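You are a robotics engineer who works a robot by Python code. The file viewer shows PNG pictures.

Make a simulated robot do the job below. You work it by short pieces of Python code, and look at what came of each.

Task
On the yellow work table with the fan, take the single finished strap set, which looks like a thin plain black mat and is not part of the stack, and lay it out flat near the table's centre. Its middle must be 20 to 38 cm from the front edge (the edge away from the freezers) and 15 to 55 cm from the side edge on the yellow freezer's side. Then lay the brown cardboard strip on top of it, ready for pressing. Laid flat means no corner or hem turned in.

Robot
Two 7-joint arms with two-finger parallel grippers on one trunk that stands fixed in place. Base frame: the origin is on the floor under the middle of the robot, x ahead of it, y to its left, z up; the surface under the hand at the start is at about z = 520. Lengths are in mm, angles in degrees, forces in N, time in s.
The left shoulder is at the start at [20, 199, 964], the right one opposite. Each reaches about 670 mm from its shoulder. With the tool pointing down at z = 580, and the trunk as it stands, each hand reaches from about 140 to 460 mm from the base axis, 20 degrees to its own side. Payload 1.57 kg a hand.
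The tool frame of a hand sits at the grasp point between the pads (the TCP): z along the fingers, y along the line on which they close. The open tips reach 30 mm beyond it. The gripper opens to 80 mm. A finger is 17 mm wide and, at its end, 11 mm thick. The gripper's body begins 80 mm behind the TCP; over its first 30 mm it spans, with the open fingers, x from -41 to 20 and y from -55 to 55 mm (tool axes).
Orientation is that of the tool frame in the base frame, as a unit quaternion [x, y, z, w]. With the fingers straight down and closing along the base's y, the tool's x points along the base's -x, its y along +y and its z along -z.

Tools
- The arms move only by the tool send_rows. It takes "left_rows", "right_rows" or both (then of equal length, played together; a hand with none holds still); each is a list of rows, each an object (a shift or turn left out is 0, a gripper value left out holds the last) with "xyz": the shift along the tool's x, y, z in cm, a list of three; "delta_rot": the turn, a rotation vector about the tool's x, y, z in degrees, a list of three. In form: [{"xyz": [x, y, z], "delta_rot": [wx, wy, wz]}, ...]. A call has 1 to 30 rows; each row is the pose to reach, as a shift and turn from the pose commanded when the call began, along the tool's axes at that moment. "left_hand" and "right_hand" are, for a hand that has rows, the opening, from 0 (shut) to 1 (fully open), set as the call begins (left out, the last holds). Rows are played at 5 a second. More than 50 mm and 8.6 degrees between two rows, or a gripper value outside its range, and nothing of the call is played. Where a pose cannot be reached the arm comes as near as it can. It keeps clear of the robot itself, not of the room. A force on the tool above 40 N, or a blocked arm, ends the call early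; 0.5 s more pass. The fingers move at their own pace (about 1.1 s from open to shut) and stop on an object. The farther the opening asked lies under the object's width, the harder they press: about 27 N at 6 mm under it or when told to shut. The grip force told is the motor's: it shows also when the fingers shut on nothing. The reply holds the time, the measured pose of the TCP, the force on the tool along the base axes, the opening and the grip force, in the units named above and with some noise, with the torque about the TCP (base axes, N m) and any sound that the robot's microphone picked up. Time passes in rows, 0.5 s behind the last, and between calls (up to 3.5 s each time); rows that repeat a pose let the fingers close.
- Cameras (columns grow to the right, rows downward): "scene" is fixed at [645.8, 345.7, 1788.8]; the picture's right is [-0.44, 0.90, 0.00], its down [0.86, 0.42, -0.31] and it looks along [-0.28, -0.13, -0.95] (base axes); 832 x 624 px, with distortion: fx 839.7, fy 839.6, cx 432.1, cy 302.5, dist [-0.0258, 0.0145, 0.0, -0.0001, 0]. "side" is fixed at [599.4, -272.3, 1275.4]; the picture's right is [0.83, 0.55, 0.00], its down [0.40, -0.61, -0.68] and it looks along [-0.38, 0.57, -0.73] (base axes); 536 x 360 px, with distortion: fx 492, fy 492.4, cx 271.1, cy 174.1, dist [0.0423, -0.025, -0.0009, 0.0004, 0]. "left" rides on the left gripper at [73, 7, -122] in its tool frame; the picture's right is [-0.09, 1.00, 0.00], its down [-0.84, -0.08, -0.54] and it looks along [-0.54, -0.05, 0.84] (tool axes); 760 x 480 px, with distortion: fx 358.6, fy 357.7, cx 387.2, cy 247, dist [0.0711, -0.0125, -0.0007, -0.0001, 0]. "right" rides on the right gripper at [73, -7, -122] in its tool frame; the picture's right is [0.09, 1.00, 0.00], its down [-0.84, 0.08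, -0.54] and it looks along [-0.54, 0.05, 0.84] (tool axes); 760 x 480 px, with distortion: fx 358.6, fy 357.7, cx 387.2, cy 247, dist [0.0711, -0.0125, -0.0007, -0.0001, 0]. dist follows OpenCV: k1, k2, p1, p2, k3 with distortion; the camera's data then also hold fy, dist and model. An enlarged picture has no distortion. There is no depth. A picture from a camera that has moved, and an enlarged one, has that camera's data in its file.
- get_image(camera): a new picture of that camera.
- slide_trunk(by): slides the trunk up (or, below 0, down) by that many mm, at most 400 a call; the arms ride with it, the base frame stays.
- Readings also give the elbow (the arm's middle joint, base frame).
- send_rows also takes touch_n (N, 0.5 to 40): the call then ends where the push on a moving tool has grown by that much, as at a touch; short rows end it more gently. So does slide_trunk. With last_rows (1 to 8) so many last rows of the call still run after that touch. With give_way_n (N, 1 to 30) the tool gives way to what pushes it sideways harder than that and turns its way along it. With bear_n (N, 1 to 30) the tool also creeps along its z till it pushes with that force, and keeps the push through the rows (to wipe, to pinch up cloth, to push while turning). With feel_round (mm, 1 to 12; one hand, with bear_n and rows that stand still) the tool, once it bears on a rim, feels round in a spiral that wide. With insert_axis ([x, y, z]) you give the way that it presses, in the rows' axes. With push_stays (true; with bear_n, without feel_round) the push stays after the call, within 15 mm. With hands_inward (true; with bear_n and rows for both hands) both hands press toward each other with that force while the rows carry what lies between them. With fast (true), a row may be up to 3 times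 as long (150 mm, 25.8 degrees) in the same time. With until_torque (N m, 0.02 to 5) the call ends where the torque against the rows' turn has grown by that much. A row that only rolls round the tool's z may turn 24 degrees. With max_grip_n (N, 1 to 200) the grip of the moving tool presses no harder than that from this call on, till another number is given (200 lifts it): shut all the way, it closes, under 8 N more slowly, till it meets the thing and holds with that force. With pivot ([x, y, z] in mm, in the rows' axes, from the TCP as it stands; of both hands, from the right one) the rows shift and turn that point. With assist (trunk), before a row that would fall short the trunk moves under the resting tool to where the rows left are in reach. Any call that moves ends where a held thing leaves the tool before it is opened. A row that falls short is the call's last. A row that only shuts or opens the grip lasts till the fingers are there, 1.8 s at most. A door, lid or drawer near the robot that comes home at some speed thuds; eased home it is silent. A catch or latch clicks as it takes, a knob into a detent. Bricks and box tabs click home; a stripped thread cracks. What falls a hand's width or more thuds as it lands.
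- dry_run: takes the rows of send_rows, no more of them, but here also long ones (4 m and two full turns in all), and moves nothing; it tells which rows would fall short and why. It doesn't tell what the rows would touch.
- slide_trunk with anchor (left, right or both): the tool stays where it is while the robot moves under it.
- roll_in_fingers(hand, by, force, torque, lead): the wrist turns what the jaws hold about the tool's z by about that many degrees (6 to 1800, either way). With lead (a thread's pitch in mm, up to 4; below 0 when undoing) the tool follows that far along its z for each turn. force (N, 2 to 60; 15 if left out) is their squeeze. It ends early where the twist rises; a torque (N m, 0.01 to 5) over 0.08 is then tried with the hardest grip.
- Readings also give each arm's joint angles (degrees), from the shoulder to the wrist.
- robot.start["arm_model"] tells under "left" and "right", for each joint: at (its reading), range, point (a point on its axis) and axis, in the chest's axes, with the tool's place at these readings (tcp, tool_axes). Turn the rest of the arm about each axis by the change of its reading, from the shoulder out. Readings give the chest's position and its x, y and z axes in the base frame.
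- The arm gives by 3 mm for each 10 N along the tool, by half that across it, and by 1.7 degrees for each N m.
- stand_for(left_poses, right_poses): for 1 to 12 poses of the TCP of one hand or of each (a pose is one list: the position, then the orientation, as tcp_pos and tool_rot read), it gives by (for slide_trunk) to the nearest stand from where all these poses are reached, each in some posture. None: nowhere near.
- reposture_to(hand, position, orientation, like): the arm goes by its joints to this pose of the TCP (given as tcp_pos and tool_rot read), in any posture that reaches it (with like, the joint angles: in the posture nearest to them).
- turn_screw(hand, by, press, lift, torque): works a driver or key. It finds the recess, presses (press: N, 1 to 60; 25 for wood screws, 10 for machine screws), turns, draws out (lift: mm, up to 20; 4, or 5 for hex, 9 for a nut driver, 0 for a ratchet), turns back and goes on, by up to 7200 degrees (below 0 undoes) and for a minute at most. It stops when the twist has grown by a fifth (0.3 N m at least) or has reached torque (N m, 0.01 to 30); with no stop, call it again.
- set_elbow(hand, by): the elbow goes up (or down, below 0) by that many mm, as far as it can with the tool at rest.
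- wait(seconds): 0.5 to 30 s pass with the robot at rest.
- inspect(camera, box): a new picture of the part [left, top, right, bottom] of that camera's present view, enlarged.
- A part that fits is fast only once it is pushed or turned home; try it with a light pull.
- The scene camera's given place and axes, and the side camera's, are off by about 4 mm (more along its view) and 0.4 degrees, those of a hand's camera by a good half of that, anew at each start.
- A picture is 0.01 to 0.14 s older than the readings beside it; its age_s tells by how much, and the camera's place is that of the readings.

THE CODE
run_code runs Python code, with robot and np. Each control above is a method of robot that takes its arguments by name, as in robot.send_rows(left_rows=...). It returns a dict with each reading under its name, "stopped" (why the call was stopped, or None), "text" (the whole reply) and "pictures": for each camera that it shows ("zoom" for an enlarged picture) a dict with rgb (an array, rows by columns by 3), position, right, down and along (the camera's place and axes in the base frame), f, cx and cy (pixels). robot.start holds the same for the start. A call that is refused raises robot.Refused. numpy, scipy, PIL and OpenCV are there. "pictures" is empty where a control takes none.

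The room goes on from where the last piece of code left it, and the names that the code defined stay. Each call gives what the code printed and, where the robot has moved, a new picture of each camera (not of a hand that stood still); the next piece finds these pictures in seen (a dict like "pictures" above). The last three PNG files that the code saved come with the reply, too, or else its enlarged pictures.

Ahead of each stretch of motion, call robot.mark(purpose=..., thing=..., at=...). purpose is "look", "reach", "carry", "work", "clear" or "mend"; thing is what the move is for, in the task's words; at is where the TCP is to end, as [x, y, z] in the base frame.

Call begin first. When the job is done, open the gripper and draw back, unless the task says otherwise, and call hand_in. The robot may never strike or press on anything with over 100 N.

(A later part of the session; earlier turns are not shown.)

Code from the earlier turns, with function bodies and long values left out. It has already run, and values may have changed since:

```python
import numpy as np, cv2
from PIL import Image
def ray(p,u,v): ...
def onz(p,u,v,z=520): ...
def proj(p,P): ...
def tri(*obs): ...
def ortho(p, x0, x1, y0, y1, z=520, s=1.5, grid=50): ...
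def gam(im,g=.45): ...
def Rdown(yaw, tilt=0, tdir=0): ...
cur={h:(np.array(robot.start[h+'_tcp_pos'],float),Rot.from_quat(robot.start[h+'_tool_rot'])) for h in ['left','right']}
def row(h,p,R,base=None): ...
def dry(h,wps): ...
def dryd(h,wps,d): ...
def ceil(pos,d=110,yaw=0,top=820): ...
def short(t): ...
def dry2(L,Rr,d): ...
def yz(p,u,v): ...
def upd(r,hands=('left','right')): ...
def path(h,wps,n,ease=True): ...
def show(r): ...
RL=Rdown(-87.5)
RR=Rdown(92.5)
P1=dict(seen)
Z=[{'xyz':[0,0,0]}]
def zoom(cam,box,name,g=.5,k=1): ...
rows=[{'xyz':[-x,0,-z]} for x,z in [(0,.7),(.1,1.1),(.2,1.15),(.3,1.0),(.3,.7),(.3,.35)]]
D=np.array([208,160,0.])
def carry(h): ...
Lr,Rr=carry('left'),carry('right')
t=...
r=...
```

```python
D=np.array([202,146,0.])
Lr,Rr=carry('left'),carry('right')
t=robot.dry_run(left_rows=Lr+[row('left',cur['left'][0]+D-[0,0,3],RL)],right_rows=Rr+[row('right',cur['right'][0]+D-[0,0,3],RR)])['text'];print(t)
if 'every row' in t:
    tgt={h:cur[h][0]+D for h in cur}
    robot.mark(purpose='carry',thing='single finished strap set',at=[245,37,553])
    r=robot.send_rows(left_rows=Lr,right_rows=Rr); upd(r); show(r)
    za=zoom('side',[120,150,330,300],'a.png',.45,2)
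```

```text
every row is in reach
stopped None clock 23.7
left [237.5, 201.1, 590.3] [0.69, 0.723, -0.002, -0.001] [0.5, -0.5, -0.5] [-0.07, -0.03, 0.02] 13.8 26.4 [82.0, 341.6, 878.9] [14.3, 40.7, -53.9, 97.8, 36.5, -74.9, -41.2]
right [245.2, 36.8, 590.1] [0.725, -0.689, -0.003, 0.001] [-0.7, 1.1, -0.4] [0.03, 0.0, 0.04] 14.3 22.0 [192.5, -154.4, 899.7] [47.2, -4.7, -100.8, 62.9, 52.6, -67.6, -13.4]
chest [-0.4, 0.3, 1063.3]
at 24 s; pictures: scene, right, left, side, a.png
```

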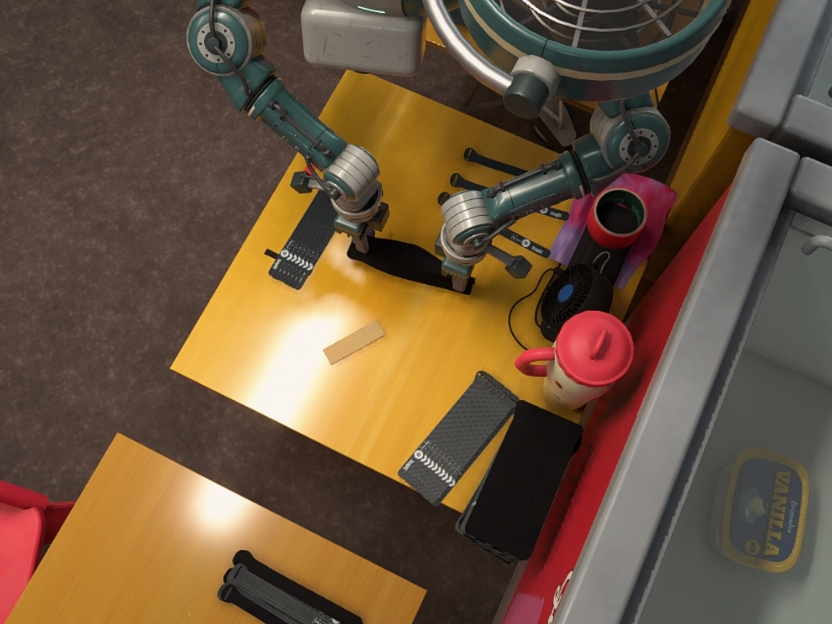

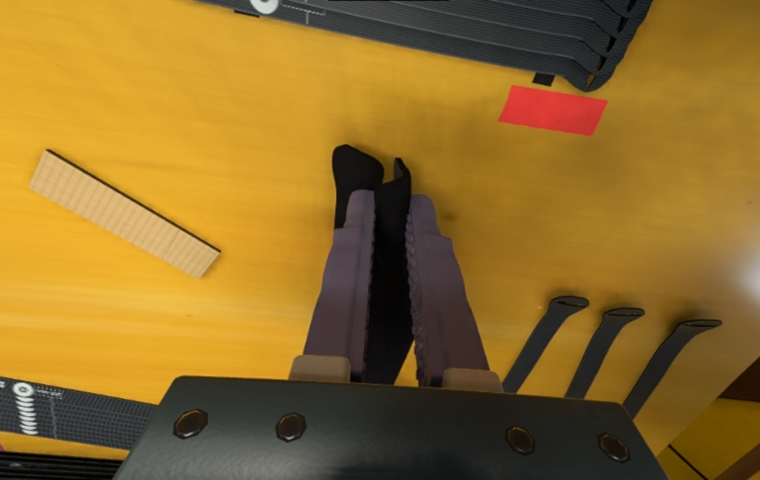

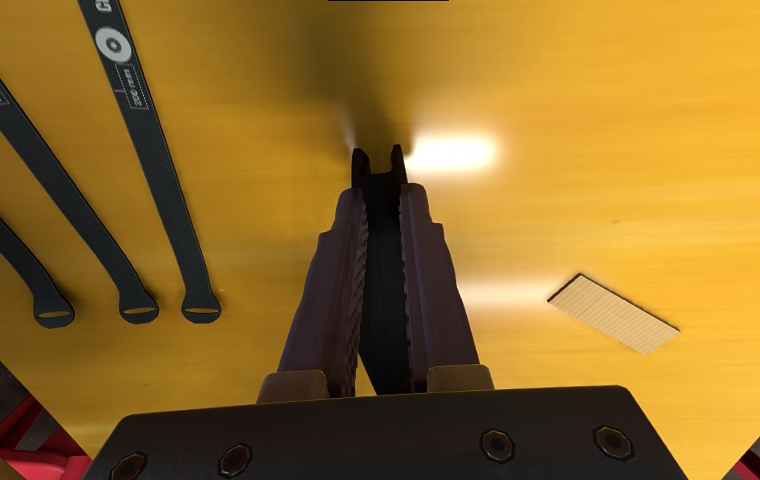

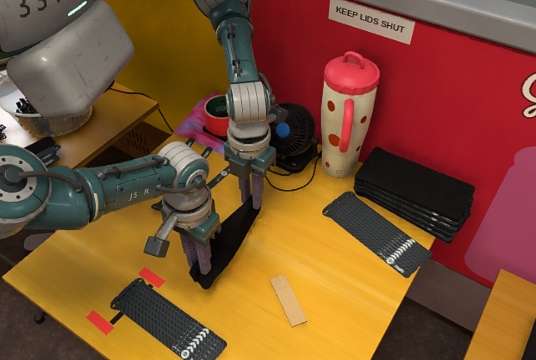

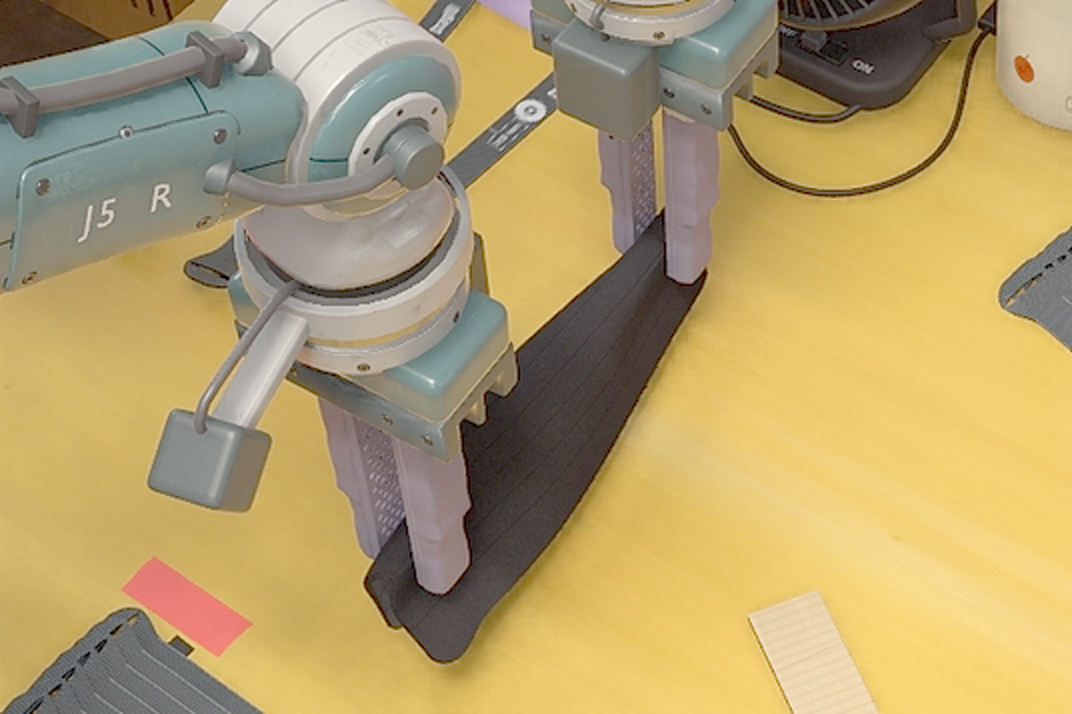

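```python
zb=zoom('left',[310,120,450,220],'a.png',.45)
zc=zoom('right',[305,125,455,225],'b.png',.45)
zd=zoom('scene',[335,205,490,320],'c.png',.45)
print(tri((za,443/2,660/2),(seen['right'],343,146)),tri((za,392/2,627/2),(seen['right'],398,158)))
```

```text
(array([270. ,  22.4, 537.9]), [0.9, 0.9]) (array([241.9,  27.1, 528.4]), [0.3, 0.3])
at 24 s; pictures: a.png, b.png, c.png
```

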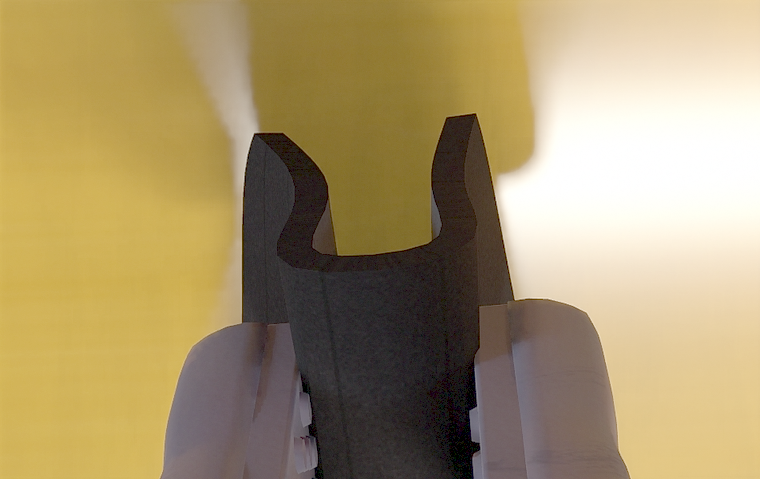

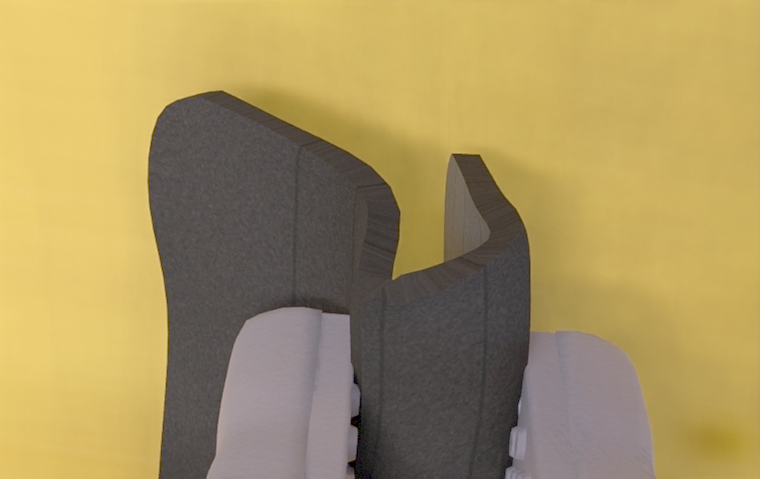

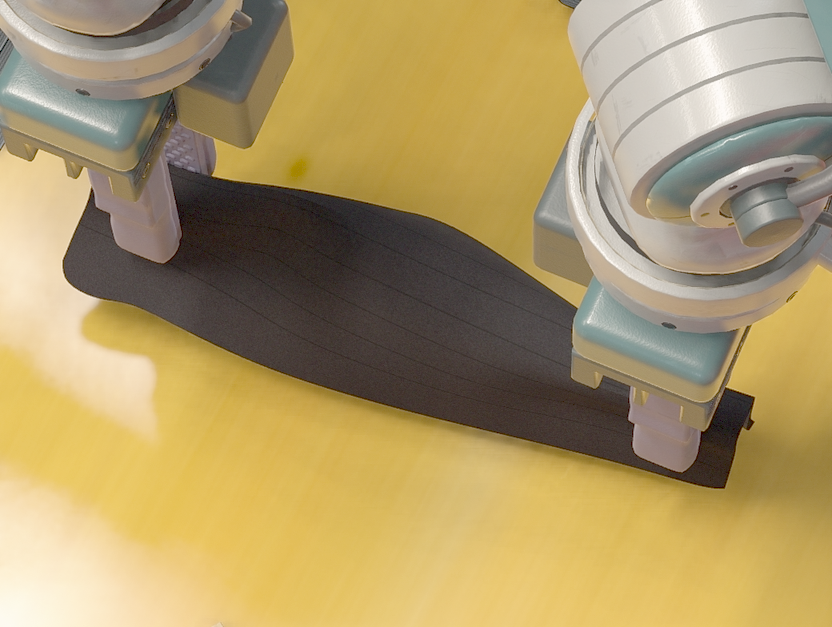

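```python
cur['left']=(np.r_[tgt['left'][:2],590],RL);cur['right']=(np.r_[tgt['right'][:2],590],RR)
robot.mark(purpose='carry',thing='single finished strap set',at=[260,38,572])
st=[(0,584),(3,581),(7,578.5),(11,575.5),(15,572)]
Lr=[row('left',np.r_[tgt['left'][:2],z],Rdown(-87.5+dx/15*4)) for dx,z in st]
Rr=[row('right',np.r_[tgt['right'][:2]+[dx,dx/15*1.5],z],Rdown(92.5+dx/15*4)) for dx,z in st]
t=robot.dry_run(left_rows=Lr,right_rows=Rr)['text'];print(t)
if 'every row' in t:
    r=robot.send_rows(left_rows=Lr,right_rows=Rr); upd(r); show(r)
    zb=zoom('left',[290,110,470,230],'a.png',.45)
    zc=zoom('right',[295,115,475,235],'b.png',.45)
    zd=zoom('scene',[335,205,490,320],'c.png',.45)
```

```text
every row is in reach
stopped None clock 25.1
left [238.0, 199.5, 572.7] [0.664, 0.748, -0.002, -0.001] [1.1, -1.2, 0.5] [-0.09, -0.01, 0.06] 13.8 26.5 [82.8, 328.9, 870.7] [13.5, 38.1, -53.8, 92.4, 34.9, -71.8, -39.2]
right [259.5, 39.2, 572.5] [0.747, -0.665, -0.002, 0.001] [-0.2, -0.6, 1.6] [0.08, 0.01, 0.05] 14.3 21.9 [183.2, -134.9, 896.1] [45.5, -9.5, -100.5, 49.3, 54.9, -62.5, -24.8]
chest [-0.3, 0.2, 1063.3]
at 25 s; pictures: scene, right, left, side, a.png, b.png, c.png
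```

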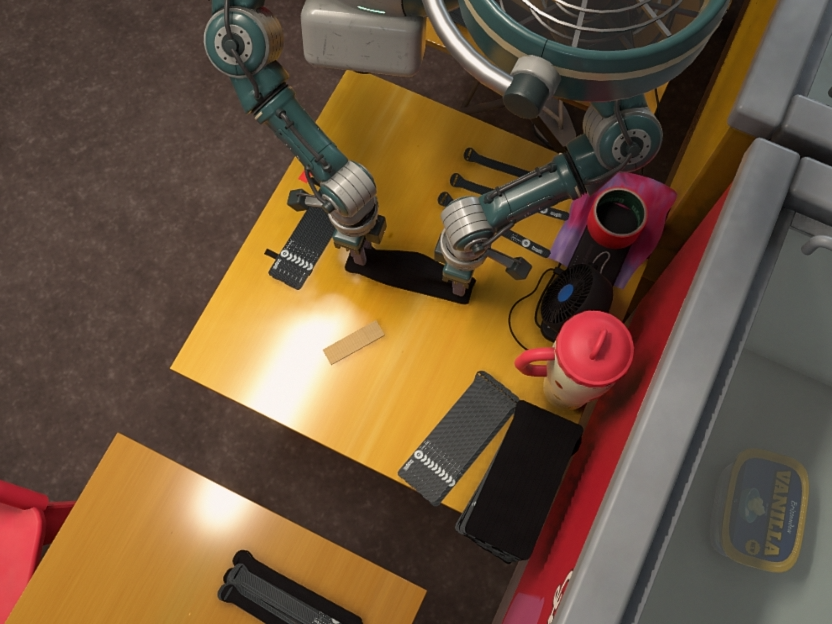

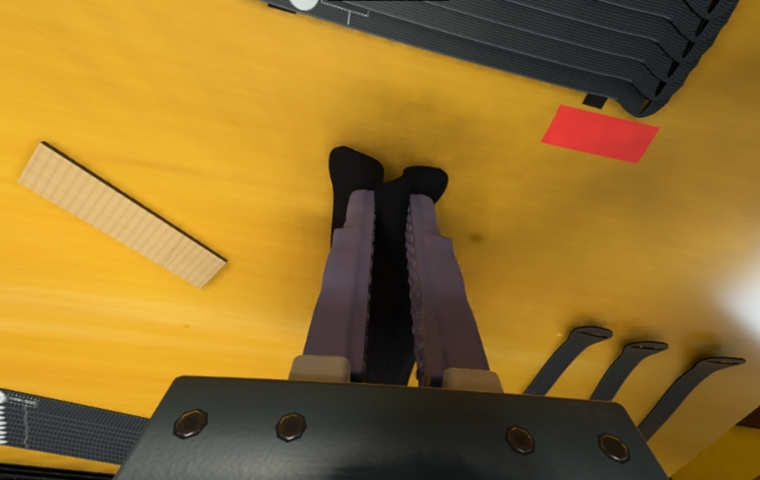

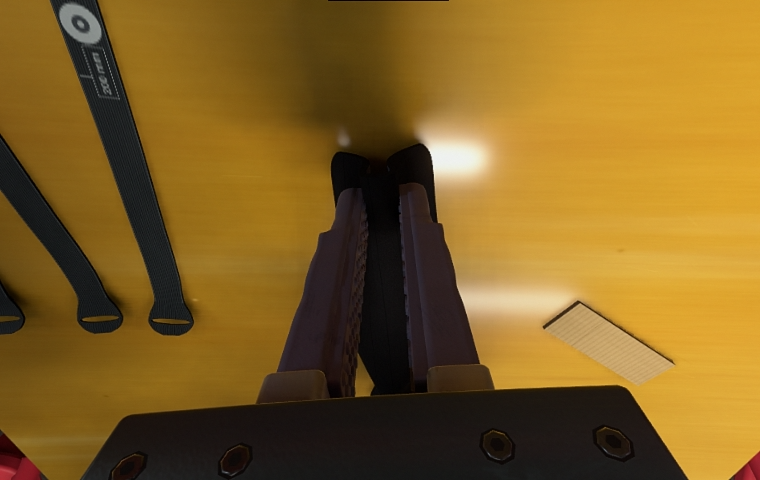

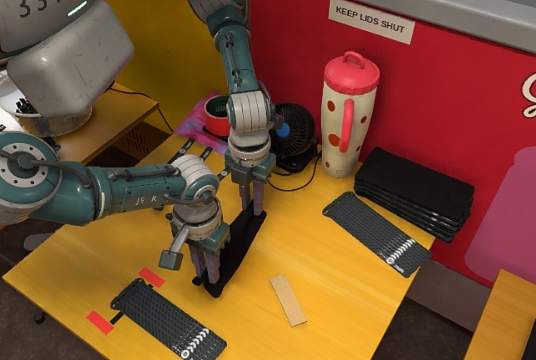

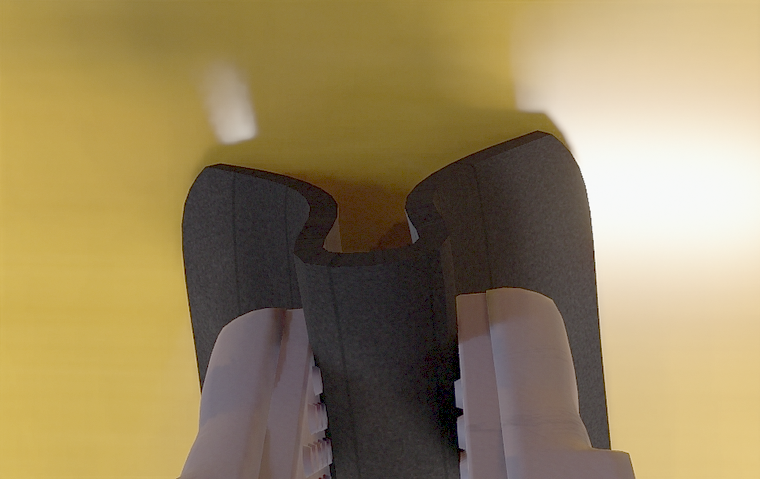

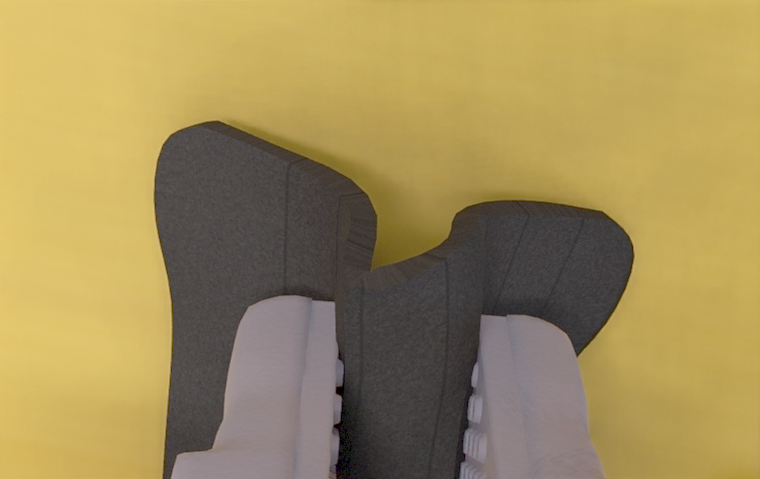

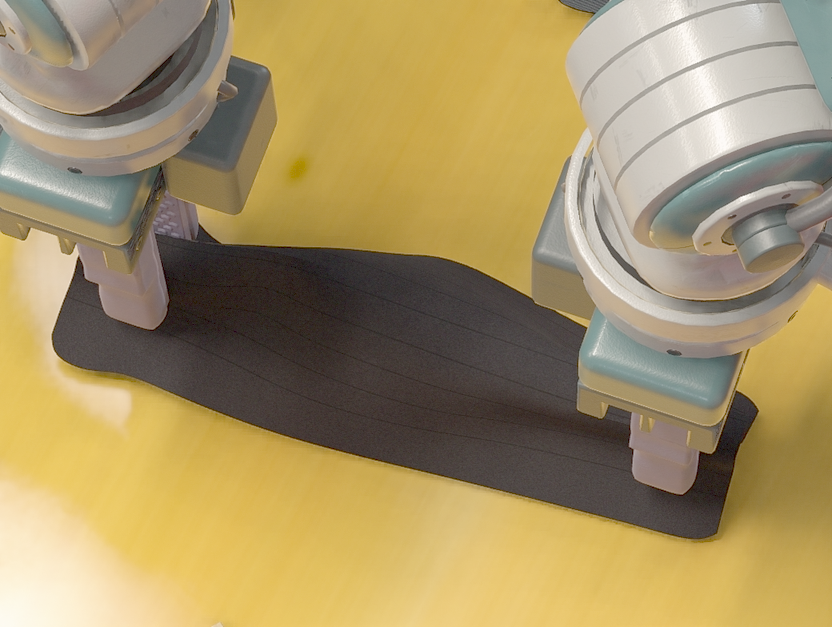

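```python
RL=Rdown(-83.5);RR=Rdown(96.5)
cur['left']=(np.r_[tgt['left'][:2],572],RL);cur['right']=(np.r_[tgt['right'][:2]+[15,1.5],572],RR)
Lr=[row('left',np.r_[cur['left'][0][:2],z],RL) for z in (567,563,560)]
Rr=[row('right',np.r_[cur['right'][0][:2],z],RR) for z in (567,563,560)]
t=robot.dry_run(left_rows=Lr,right_rows=Rr)['text'];print(t)
if 'every row' in t:
    cmd={h:(np.r_[cur[h][0][:2],560],cur[h][1]) for h in cur}
    robot.mark(purpose='carry',thing='single finished strap set',at=[260,38,560])
    r=robot.send_rows(left_rows=Lr,right_rows=Rr); upd(r); show(r)
    robot.mark(purpose='clear',thing='single finished strap set',at=[260,38,560])
    r=robot.send_rows(left_rows=Z,right_rows=Z,left_hand=.7,right_hand=.8); upd(r); show(r)
    zb=zoom('left',[250,110,510,280],'a.png',.45)
    zc=zoom('right',[255,115,515,285],'b.png',.45)
    zd=zoom('scene',[335,205,490,320],'c.png',.45)
```

```text
every row is in reach
stopped None clock 26.0
left [239.5, 199.6, 561.0] [0.665, 0.747, -0.001, 0.001] [1.1, -2.5, 1.5] [-0.12, -0.03, 0.06] 13.8 26.3 [81.6, 325.4, 867.8] [13.5, 36.7, -54.2, 88.6, 34.6, -69.2, -40.5]
right [261.4, 40.6, 560.9] [0.745, -0.667, -0.004, 0.0] [-0.9, 1.6, 2.9] [0.16, 0.05, 0.01] 14.2 22.5 [175.6, -124.9, 894.6] [43.8, -11.8, -100.3, 43.1, 55.3, -59.8, -27.9]
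chest [-0.1, 0.3, 1063.3]
stopped None clock 27.4
left [238.2, 199.7, 560.4] [0.667, 0.745, -0.001, -0.002] [-0.3, -0.1, 0.1] [0.02, -0.01, -0.02] 56.4 0.1 [84.9, 322.2, 867.5] [13.7, 36.5, -54.4, 88.4, 34.5, -69.5, -40.8]
right [259.6, 39.6, 560.4] [0.748, -0.664, -0.002, 0.0] [-0.1, -0.3, -0.1] [0.01, -0.03, 0.02] 64.5 0.1 [172.4, -125.0, 896.9] [43.6, -11.9, -100.5, 43.0, 54.8, -59.7, -27.6]
chest [-0.4, 0.3, 1063.3]
at 27 s; pictures: scene, right, left, side, a.png, b.png, c.png
```

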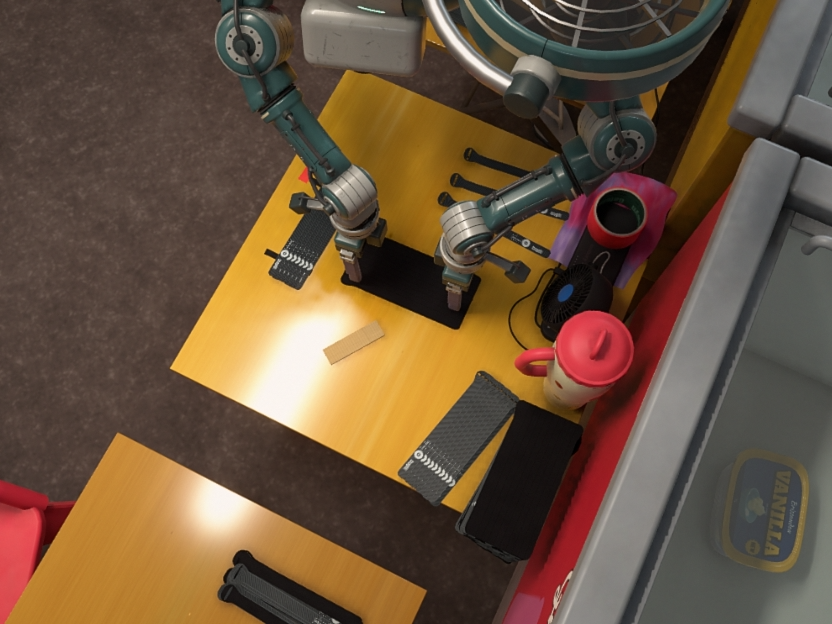

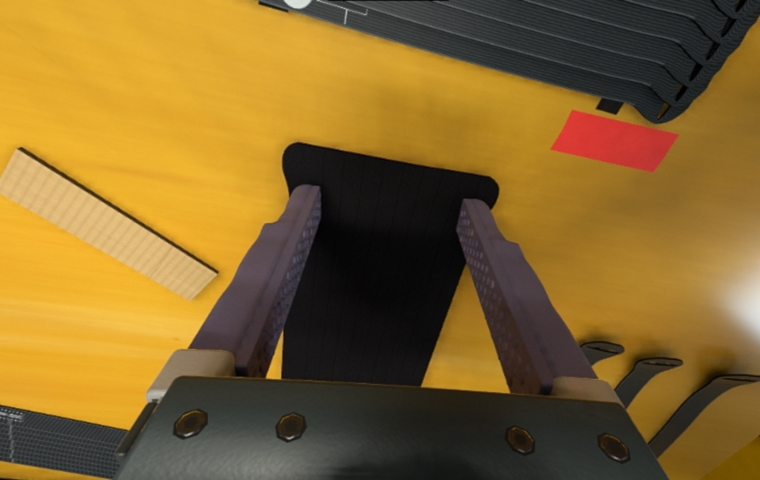

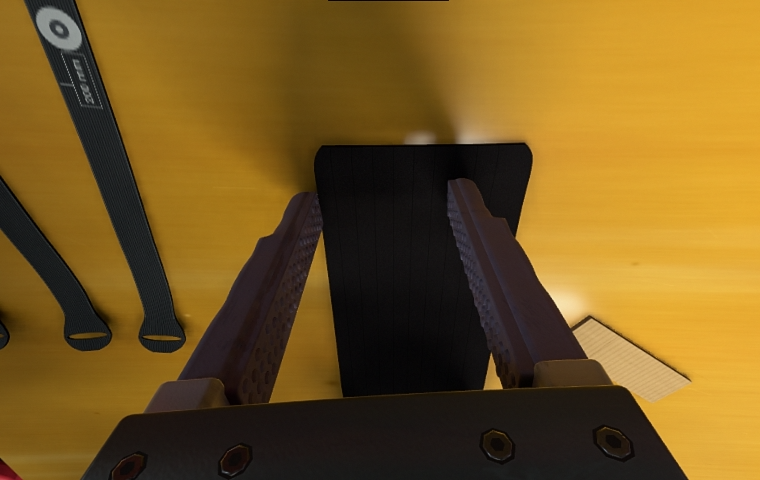

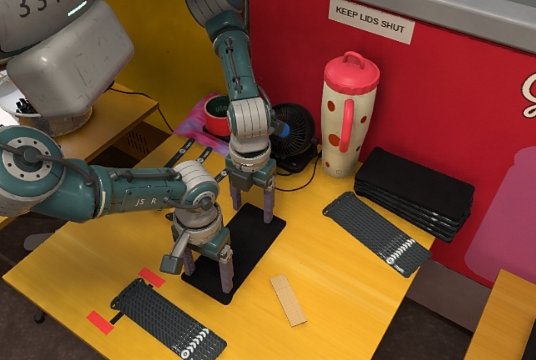

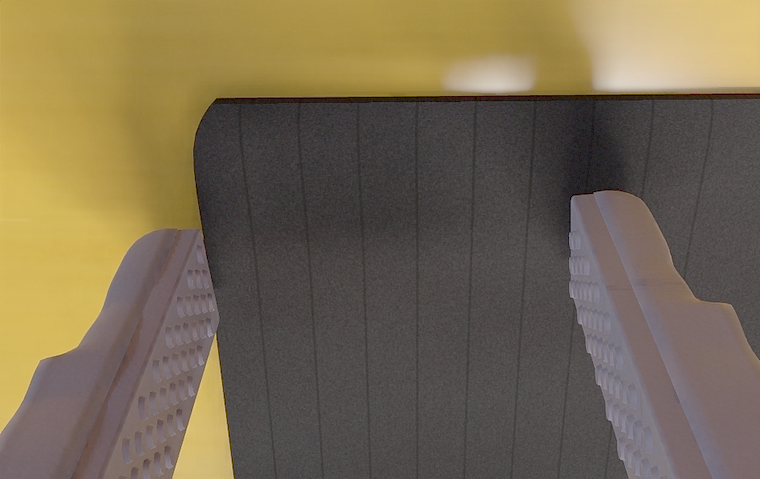

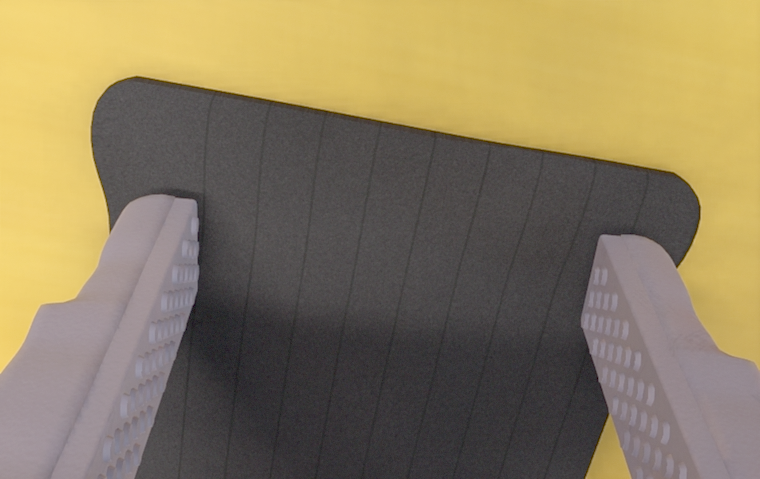

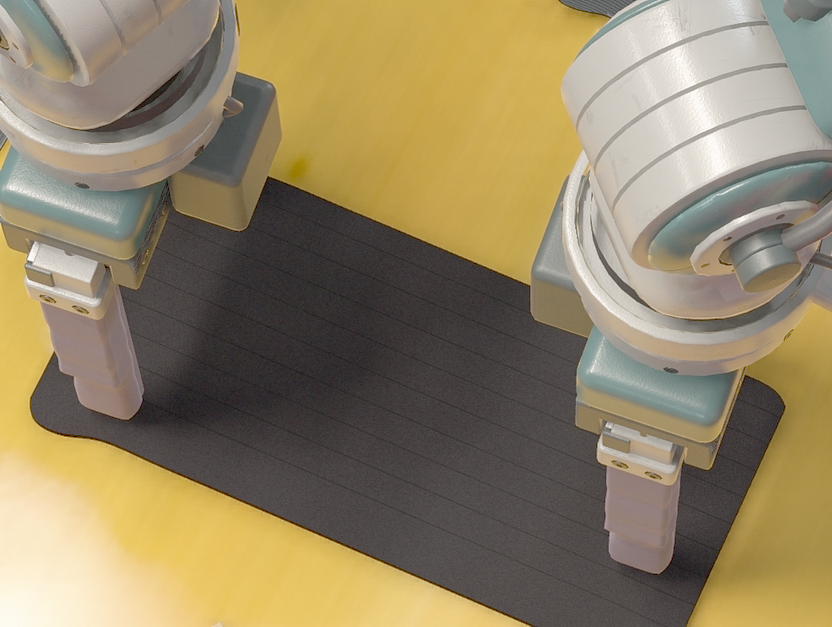

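```python
P2=dict(seen)
zt=525
print('right cam',[onz(seen['right'],*uv,zt) for uv in [(18,149),(217,274),(191,300)]])
print('left cam',[onz(seen['left'],*uv,zt) for uv in [(591,317),(691,381),(652,402)]])
print('mat L',[onz(seen['left'],*uv,523.5) for uv in [(321,146),(526,143),(342,396)]])
print('mat R',[onz(seen['right'],*uv,523.5) for uv in [(297,143),(490,177),(282,378),(422,384)]])
Image.fromarray(gam(ortho(seen['scene'],150,480,-40,280,z=524,s=2.5,grid=20),.8)).save('a.png')
cur.update(cmd)
RS=Rdown(-34);RM=Rdown(-90)
for dd in [50,65,80,95]:
    L=[((239,200,600),RL),((330,140,650),Rdown(-55)),((392,88,590+dd),RS),((392,88,550+dd),RS),((392,88,590+dd),RS),((259,120,590+dd),RM),((259,120,552+dd),RM),((259,120,620+dd),RM),((300,200,720+dd),Rdown(-60))]
    Rr=[((260,38,600),RR),((260,-80,680),Rdown(80))]+[((260,-200,760),Rdown(60))]*7
    print(dd,dry2(L,Rr,0))
```

```text
right cam [array([415. ,  50.5, 525. ]), array([339.5, 102.1, 525. ]), array([353.9, 123.7, 525. ])]
left cam [array([357. , 126.3, 525. ]), array([434.7,  73.6, 525. ]), array([419.8,  50.6, 525. ])]
mat L [array([209.3, 223.4, 523.5]), array([298.3, 225.9, 523.5]), array([209.6,  46.2, 523.5])]
mat R [array([303.4,  22.5, 523.5]), array([215.4,  19.9, 523.5]), array([301.1, 184.8, 523.5]), array([207.2, 172.1, 523.5])]
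50 every row is in reach
65 every row is in reach
80 every row is in reach
95 every row is in reach
at 27 s; pictures: scene, side, a.png
```

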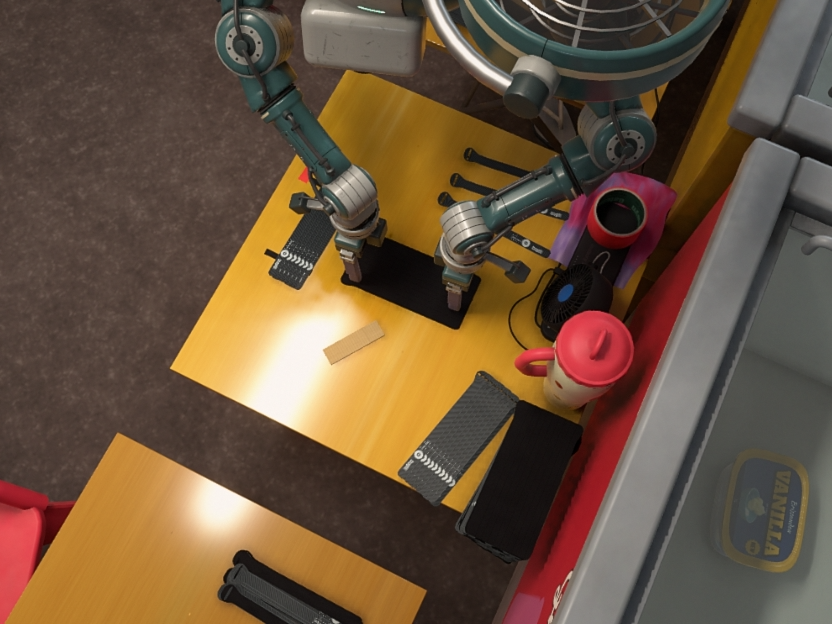

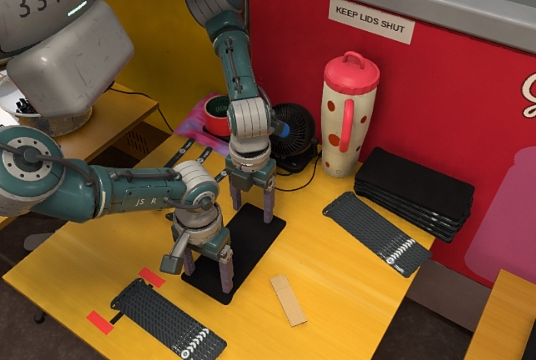

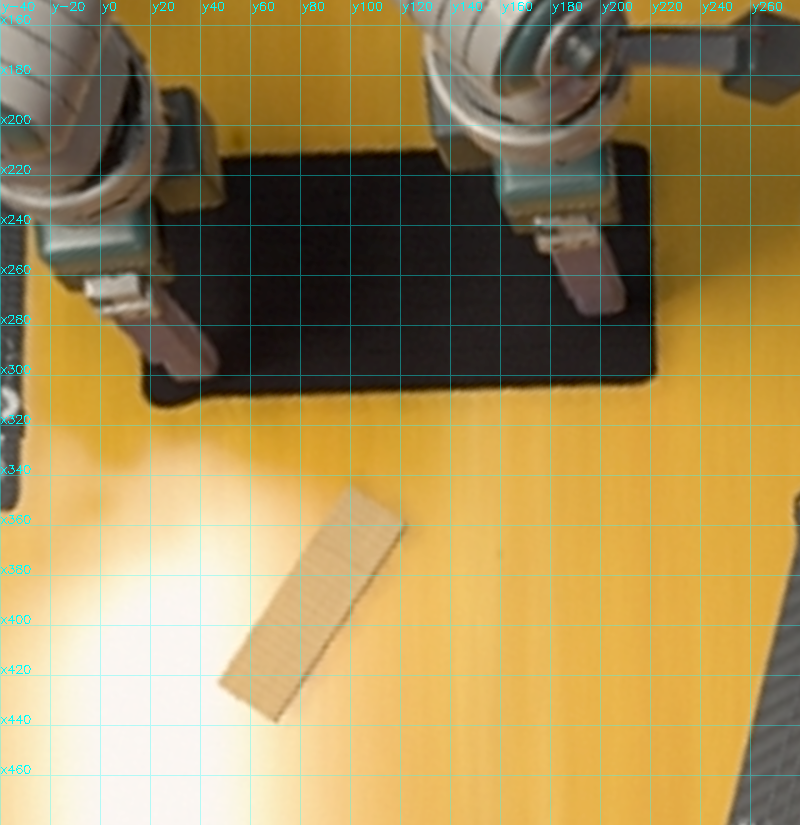

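```python
cur.update(cmd)
Lr=path('left',[((244,197,595),RL),((320,142,640),Rdown(-58)),((388,88,655),RS)],12)
Rr=path('right',[((260,32,598),RR),((260,-80,680),Rdown(85)),((260,-190,745),Rdown(75))],12)
t=robot.dry_run(left_rows=Lr,right_rows=Rr)['text'];print(t)
if 'every row' in t:
    robot.mark(purpose='reach',thing='brown cardboard strip',at=[388,88,551])
    r=robot.send_rows(left_rows=Lr,right_rows=Rr,left_hand=.55); upd(r); show(r)
    if not r['stopped']:
        r=robot.slide_trunk(by=-65); upd(r); show(r)
    zb=zoom('left',[270,70,500,290],'a.png',.8)
    Image.fromarray(ortho(zb,320,460,20,160,z=524,s=5,grid=10)).save('b.png')
```

```text
every row is in reach
stopped None clock 30.4
left [386.9, 88.2, 653.9] [0.293, 0.956, 0.001, -0.001] [0.4, 0.4, 0.4] [-0.02, 0.01, -0.01] 44.8 0.1 [195.0, 195.0, 899.0] [42.2, 3.1, -43.8, 54.9, 29.7, -87.2, -1.8]
right [259.7, -188.5, 745.3] [-0.609, 0.793, 0.001, 0.001] [0.2, -0.1, -0.8] [0.04, -0.03, 0.01] 64.5 0.1 [157.5, -384.7, 1002.8] [66.2, 56.4, -90.6, 123.8, 67.6, -80.4, -5.7]
chest [0.4, 0.1, 1062.9]
stopped None clock 31.8
left [386.2, 87.9, 589.5] [0.293, 0.956, 0.001, -0.001] [-0.2, 0.8, 0.4] [-0.01, -0.01, 0.04] 44.8 0.0 [194.3, 197.7, 835.5] [42.3, 3.5, -44.4, 55.3, 30.3, -87.2, -1.4]
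right [260.3, -190.6, 680.3] [-0.609, 0.793, 0.001, 0.001] [1.4, 0.4, 0.5] [0.0, 0.0, 0.03] 64.5 0.0 [159.9, -382.6, 935.5] [66.1, 56.5, -90.5, 123.6, 67.6, -80.5, -5.9]
chest [-0.2, 0.1, 998.5]
at 32 s; pictures: scene, right, left, side, a.png, b.png
```

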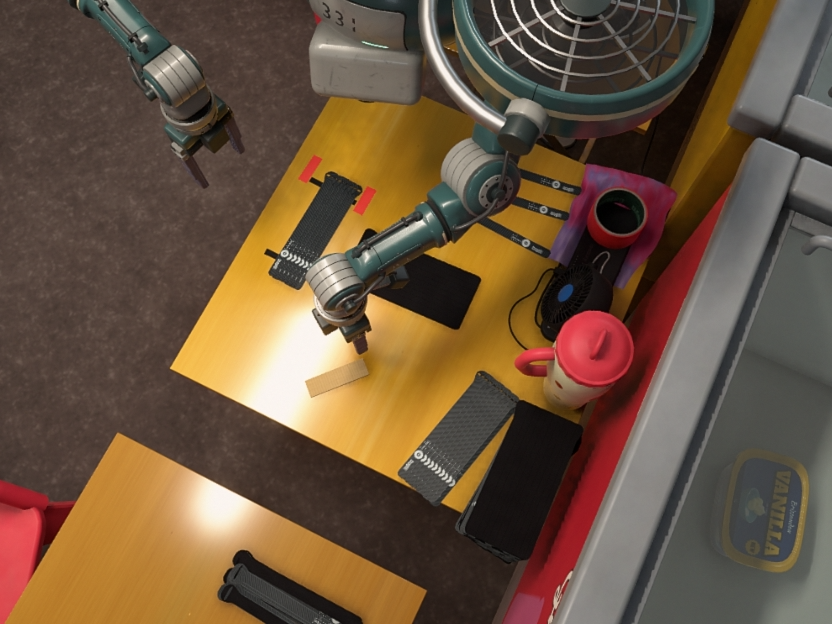

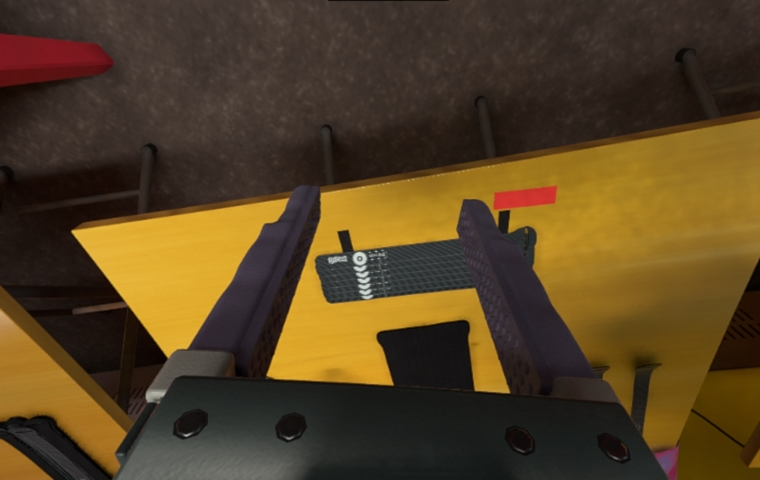

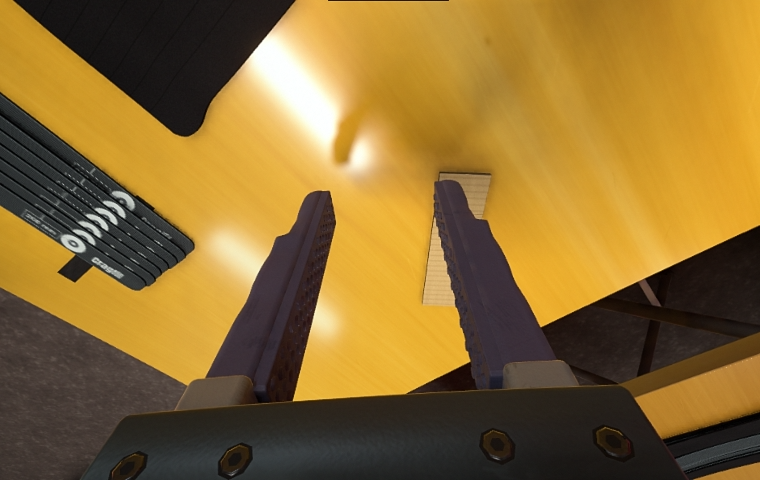

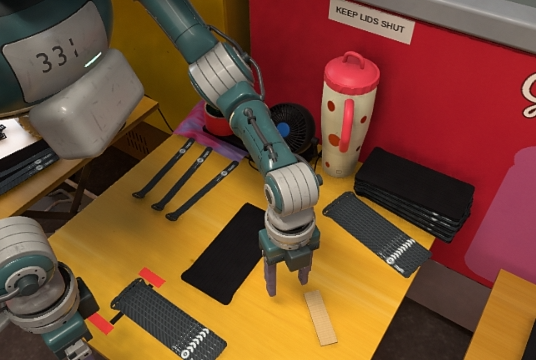

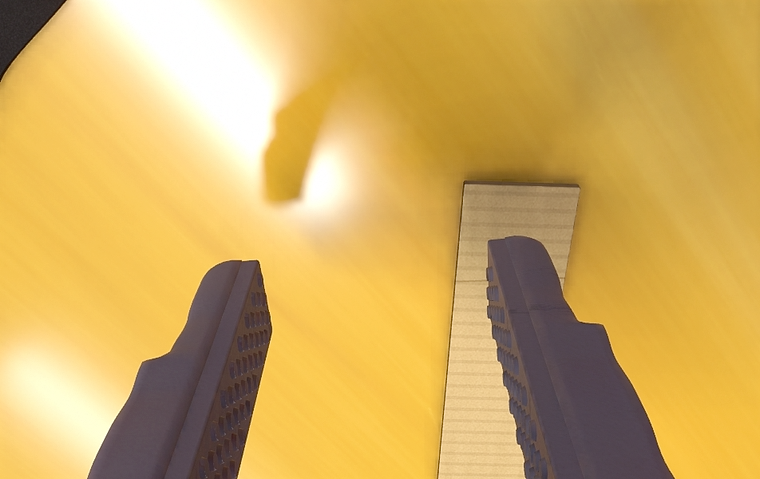

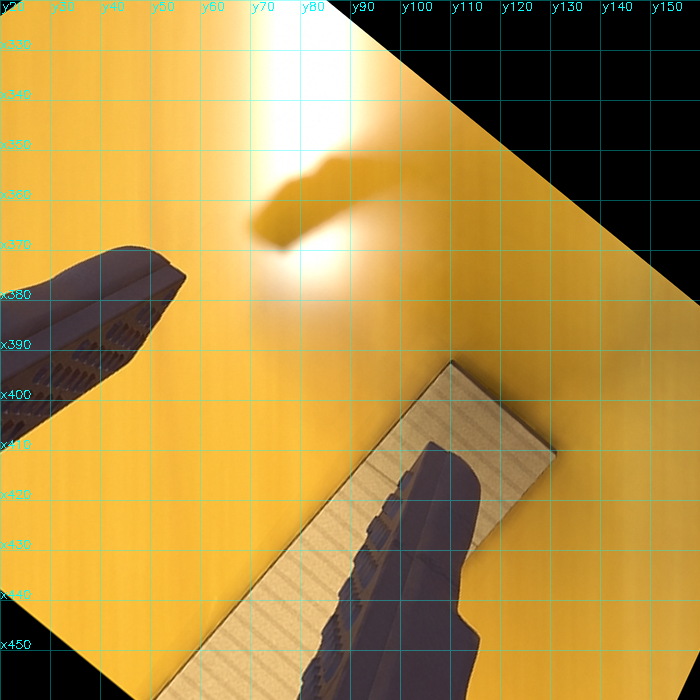

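```python
print(r['text'][-400:])
zs=zoom('scene',[285,335,395,420],'a.png',.9)
zl=robot.inspect(camera='left',box=[370,160,560,320])['pictures']['zoom']
Image.fromarray(np.hstack([ortho(zl,380,500,30,150,z=524,s=5,grid=10),ortho(zs,380,500,30,150,z=524,s=5,grid=10)])).save('b.png')
now=robot.get_image(camera='scene')['pictures']['scene']
dif=np.abs(now['rgb'].astype(int)-P1['scene']['rgb'].astype(int)).clip(0,85)*3
Image.fromarray(dif.astype(np.uint8)).save('c.png')
print([onz(seen['left'],*uv,524) for uv in [(439,173),(491,175),(422,303)]])
```

```text
ol_rot: [-0.609, 0.793, 0.001, 0.001]
right_wrist_force: [1.4, 0.4, 0.5]
right_ft_torque: [0.0, 0.0, 0.03]
right_width: 64.5
right_grip_force: 0.0
right_joint angles: [66.1, 56.5, -90.5, 123.6, 67.6, -80.5, -5.9]
right_elbow: [159.9, -382.6, 935.5]
trunk travel left (down, up): [-374.0, 866.0]
chest position: [-0.2, 0.1, 998.5]
chest axes: [[1.0, 0.0, 0.0002], [0.0, 1.0, 0.0], [-0.0002, 0.0, 1.0]]
[array([405.6, 110.9, 524. ]), array([424.6, 132. , 524. ]), array([475.6,  47.9, 524. ])]
at 32 s; pictures: a.png, b.png, c.png
```

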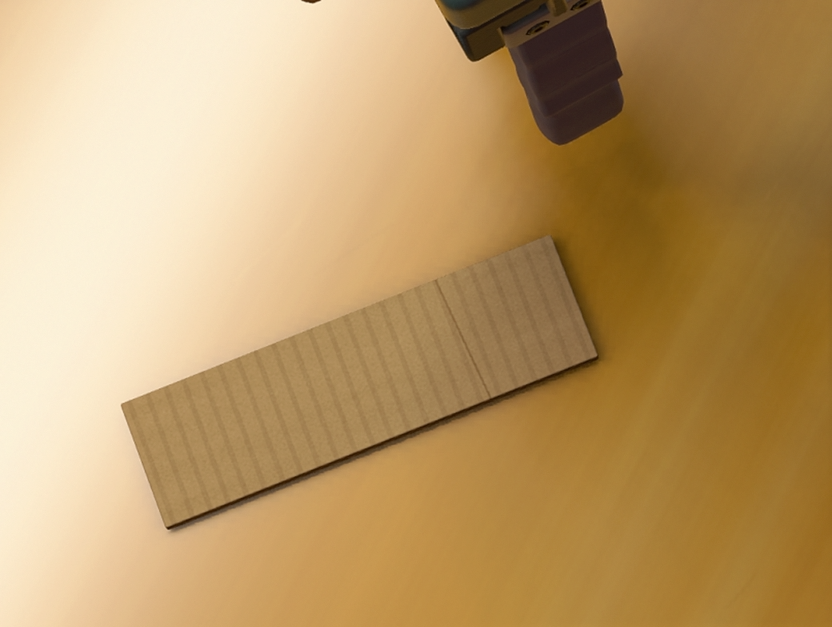

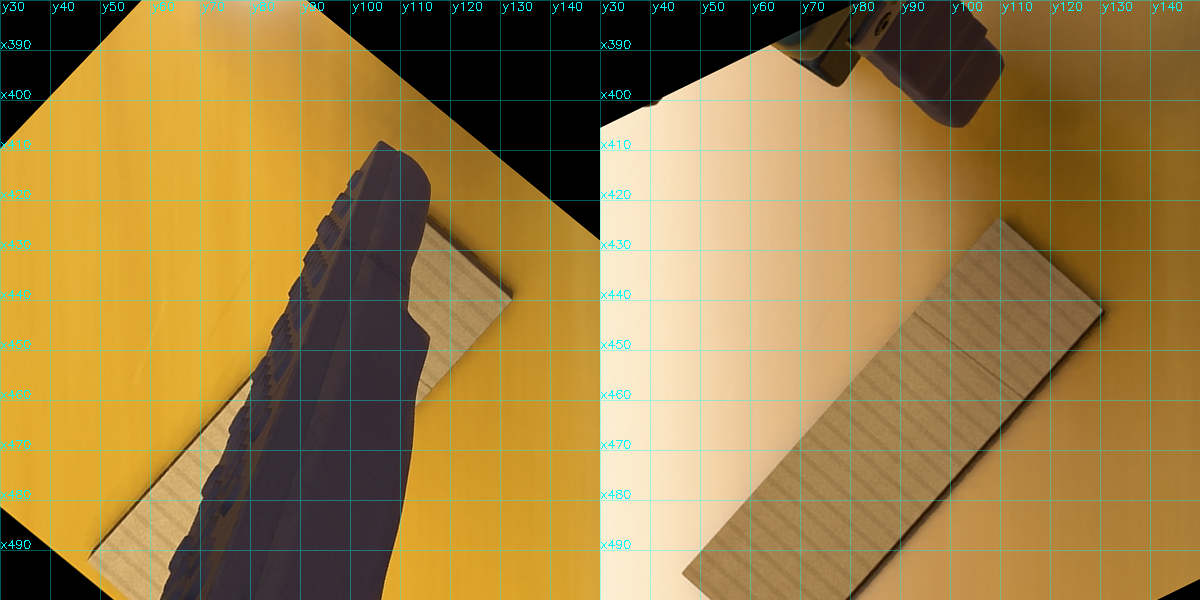

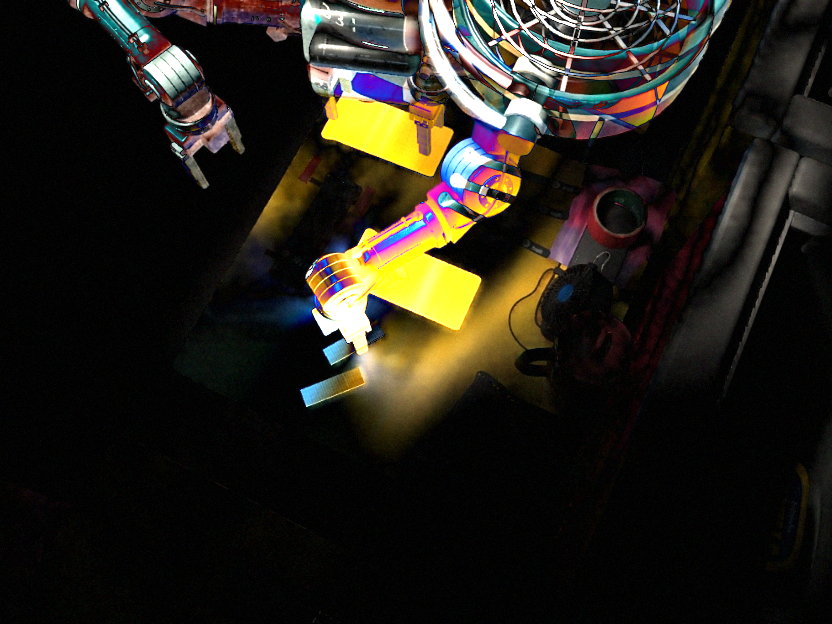

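```python
a=robot.inspect(camera='scene',box=[265,330,405,440])
zs2=a['pictures']['zoom']; print(a['text'][:300], a.get('clock'))
b=robot.get_image(camera='scene'); print(b['text'][:300], b.get('clock'))
Image.fromarray(np.hstack([ortho(zs,400,560,30,150,z=524,s=4,grid=10),ortho(zs2,400,560,30,150,z=524,s=4,grid=10)])).save('b.png')
```

```text
5.69 times; it has an f, cx and cy of its own None
taken None
at 32 s; pictures: b.png
```

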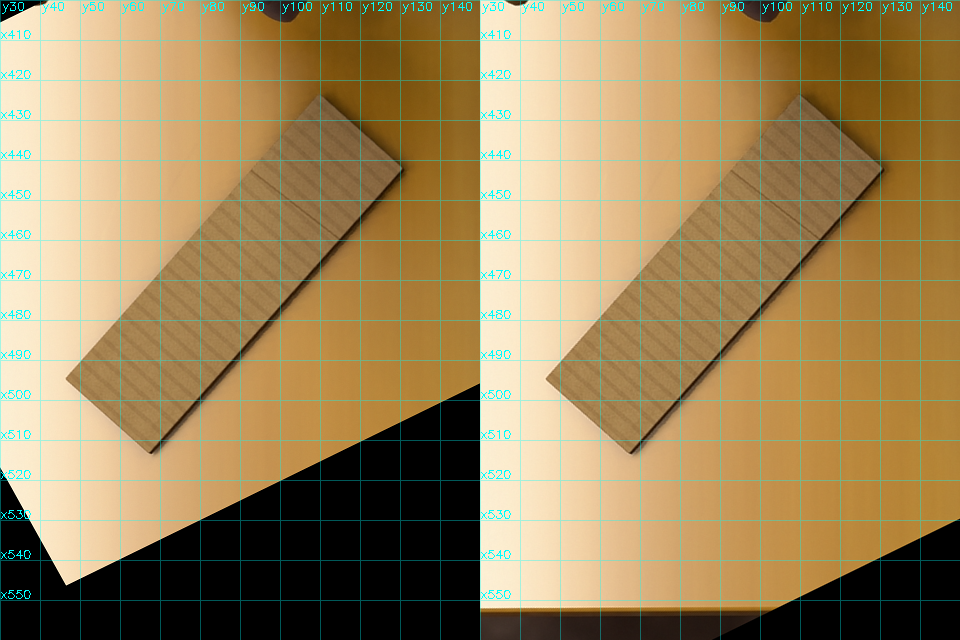

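```python
ys=-41.8; u=np.array([np.cos(np.radians(ys)),np.sin(np.radians(ys)),0])
C=np.array([465.5,90,0]); G=C-u*15
RS=Rdown(ys,20,ys); print(RS.apply([0,0,1])*100,RS.apply([0,1,0])*100,G)
ym=-88.5; um=np.array([np.cos(np.radians(ym)),np.sin(np.radians(ym)),0])
RM=Rdown(ym,20,ym); M=np.array([256.5,123,0])-um*15
cur['left']=(np.array([387.3,88,589.8]),Rdown(-34))
up=lambda z:np.array([0,0,z])
t=dry('left',[(G+up(575),RS),(G+up(548),RS),(G+up(590),RS),(M+up(590),RM),(M+up(551),RM),(M+up(620),RM)]);print(t)
if 'every row' in t:
    robot.mark(purpose='reach',thing='brown cardboard strip',at=[float(G[0]),float(G[1]),551])
    r=robot.send_rows(left_rows=path('left',[(G+up(572),RS)],6)); upd(r); show(r)
    zl=zoom('left',[280,100,490,300],'a.png',.9)
    Image.fromarray(ortho(zl,400,530,30,150,z=524,s=5,grid=10)).save('b.png')
```

```text
[ 25.5 -22.8 -94. ] [66.7 74.5  0. ] [454.3 100.    0. ]
every row is in reach
stopped None clock 33.7
left [453.2, 99.4, 571.4] [0.352, 0.92, -0.061, 0.163] [-0.4, -0.7, 0.6] [0.01, 0.03, -0.03] 44.8 0.0 [198.3, 209.3, 834.1] [42.6, 6.5, -38.6, 43.5, 38.0, -59.8, -24.3]
right [259.9, -190.2, 679.8] [-0.609, 0.793, 0.001, 0.001] [-0.9, -0.5, -0.7] [0.03, -0.02, 0.02] 64.5 0.1 [159.9, -382.6, 935.5] [66.1, 56.4, -90.5, 123.5, 67.5, -80.5, -5.8]
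chest [-0.4, 0.2, 998.5]
at 34 s; pictures: scene, left, side, a.png, b.png
```

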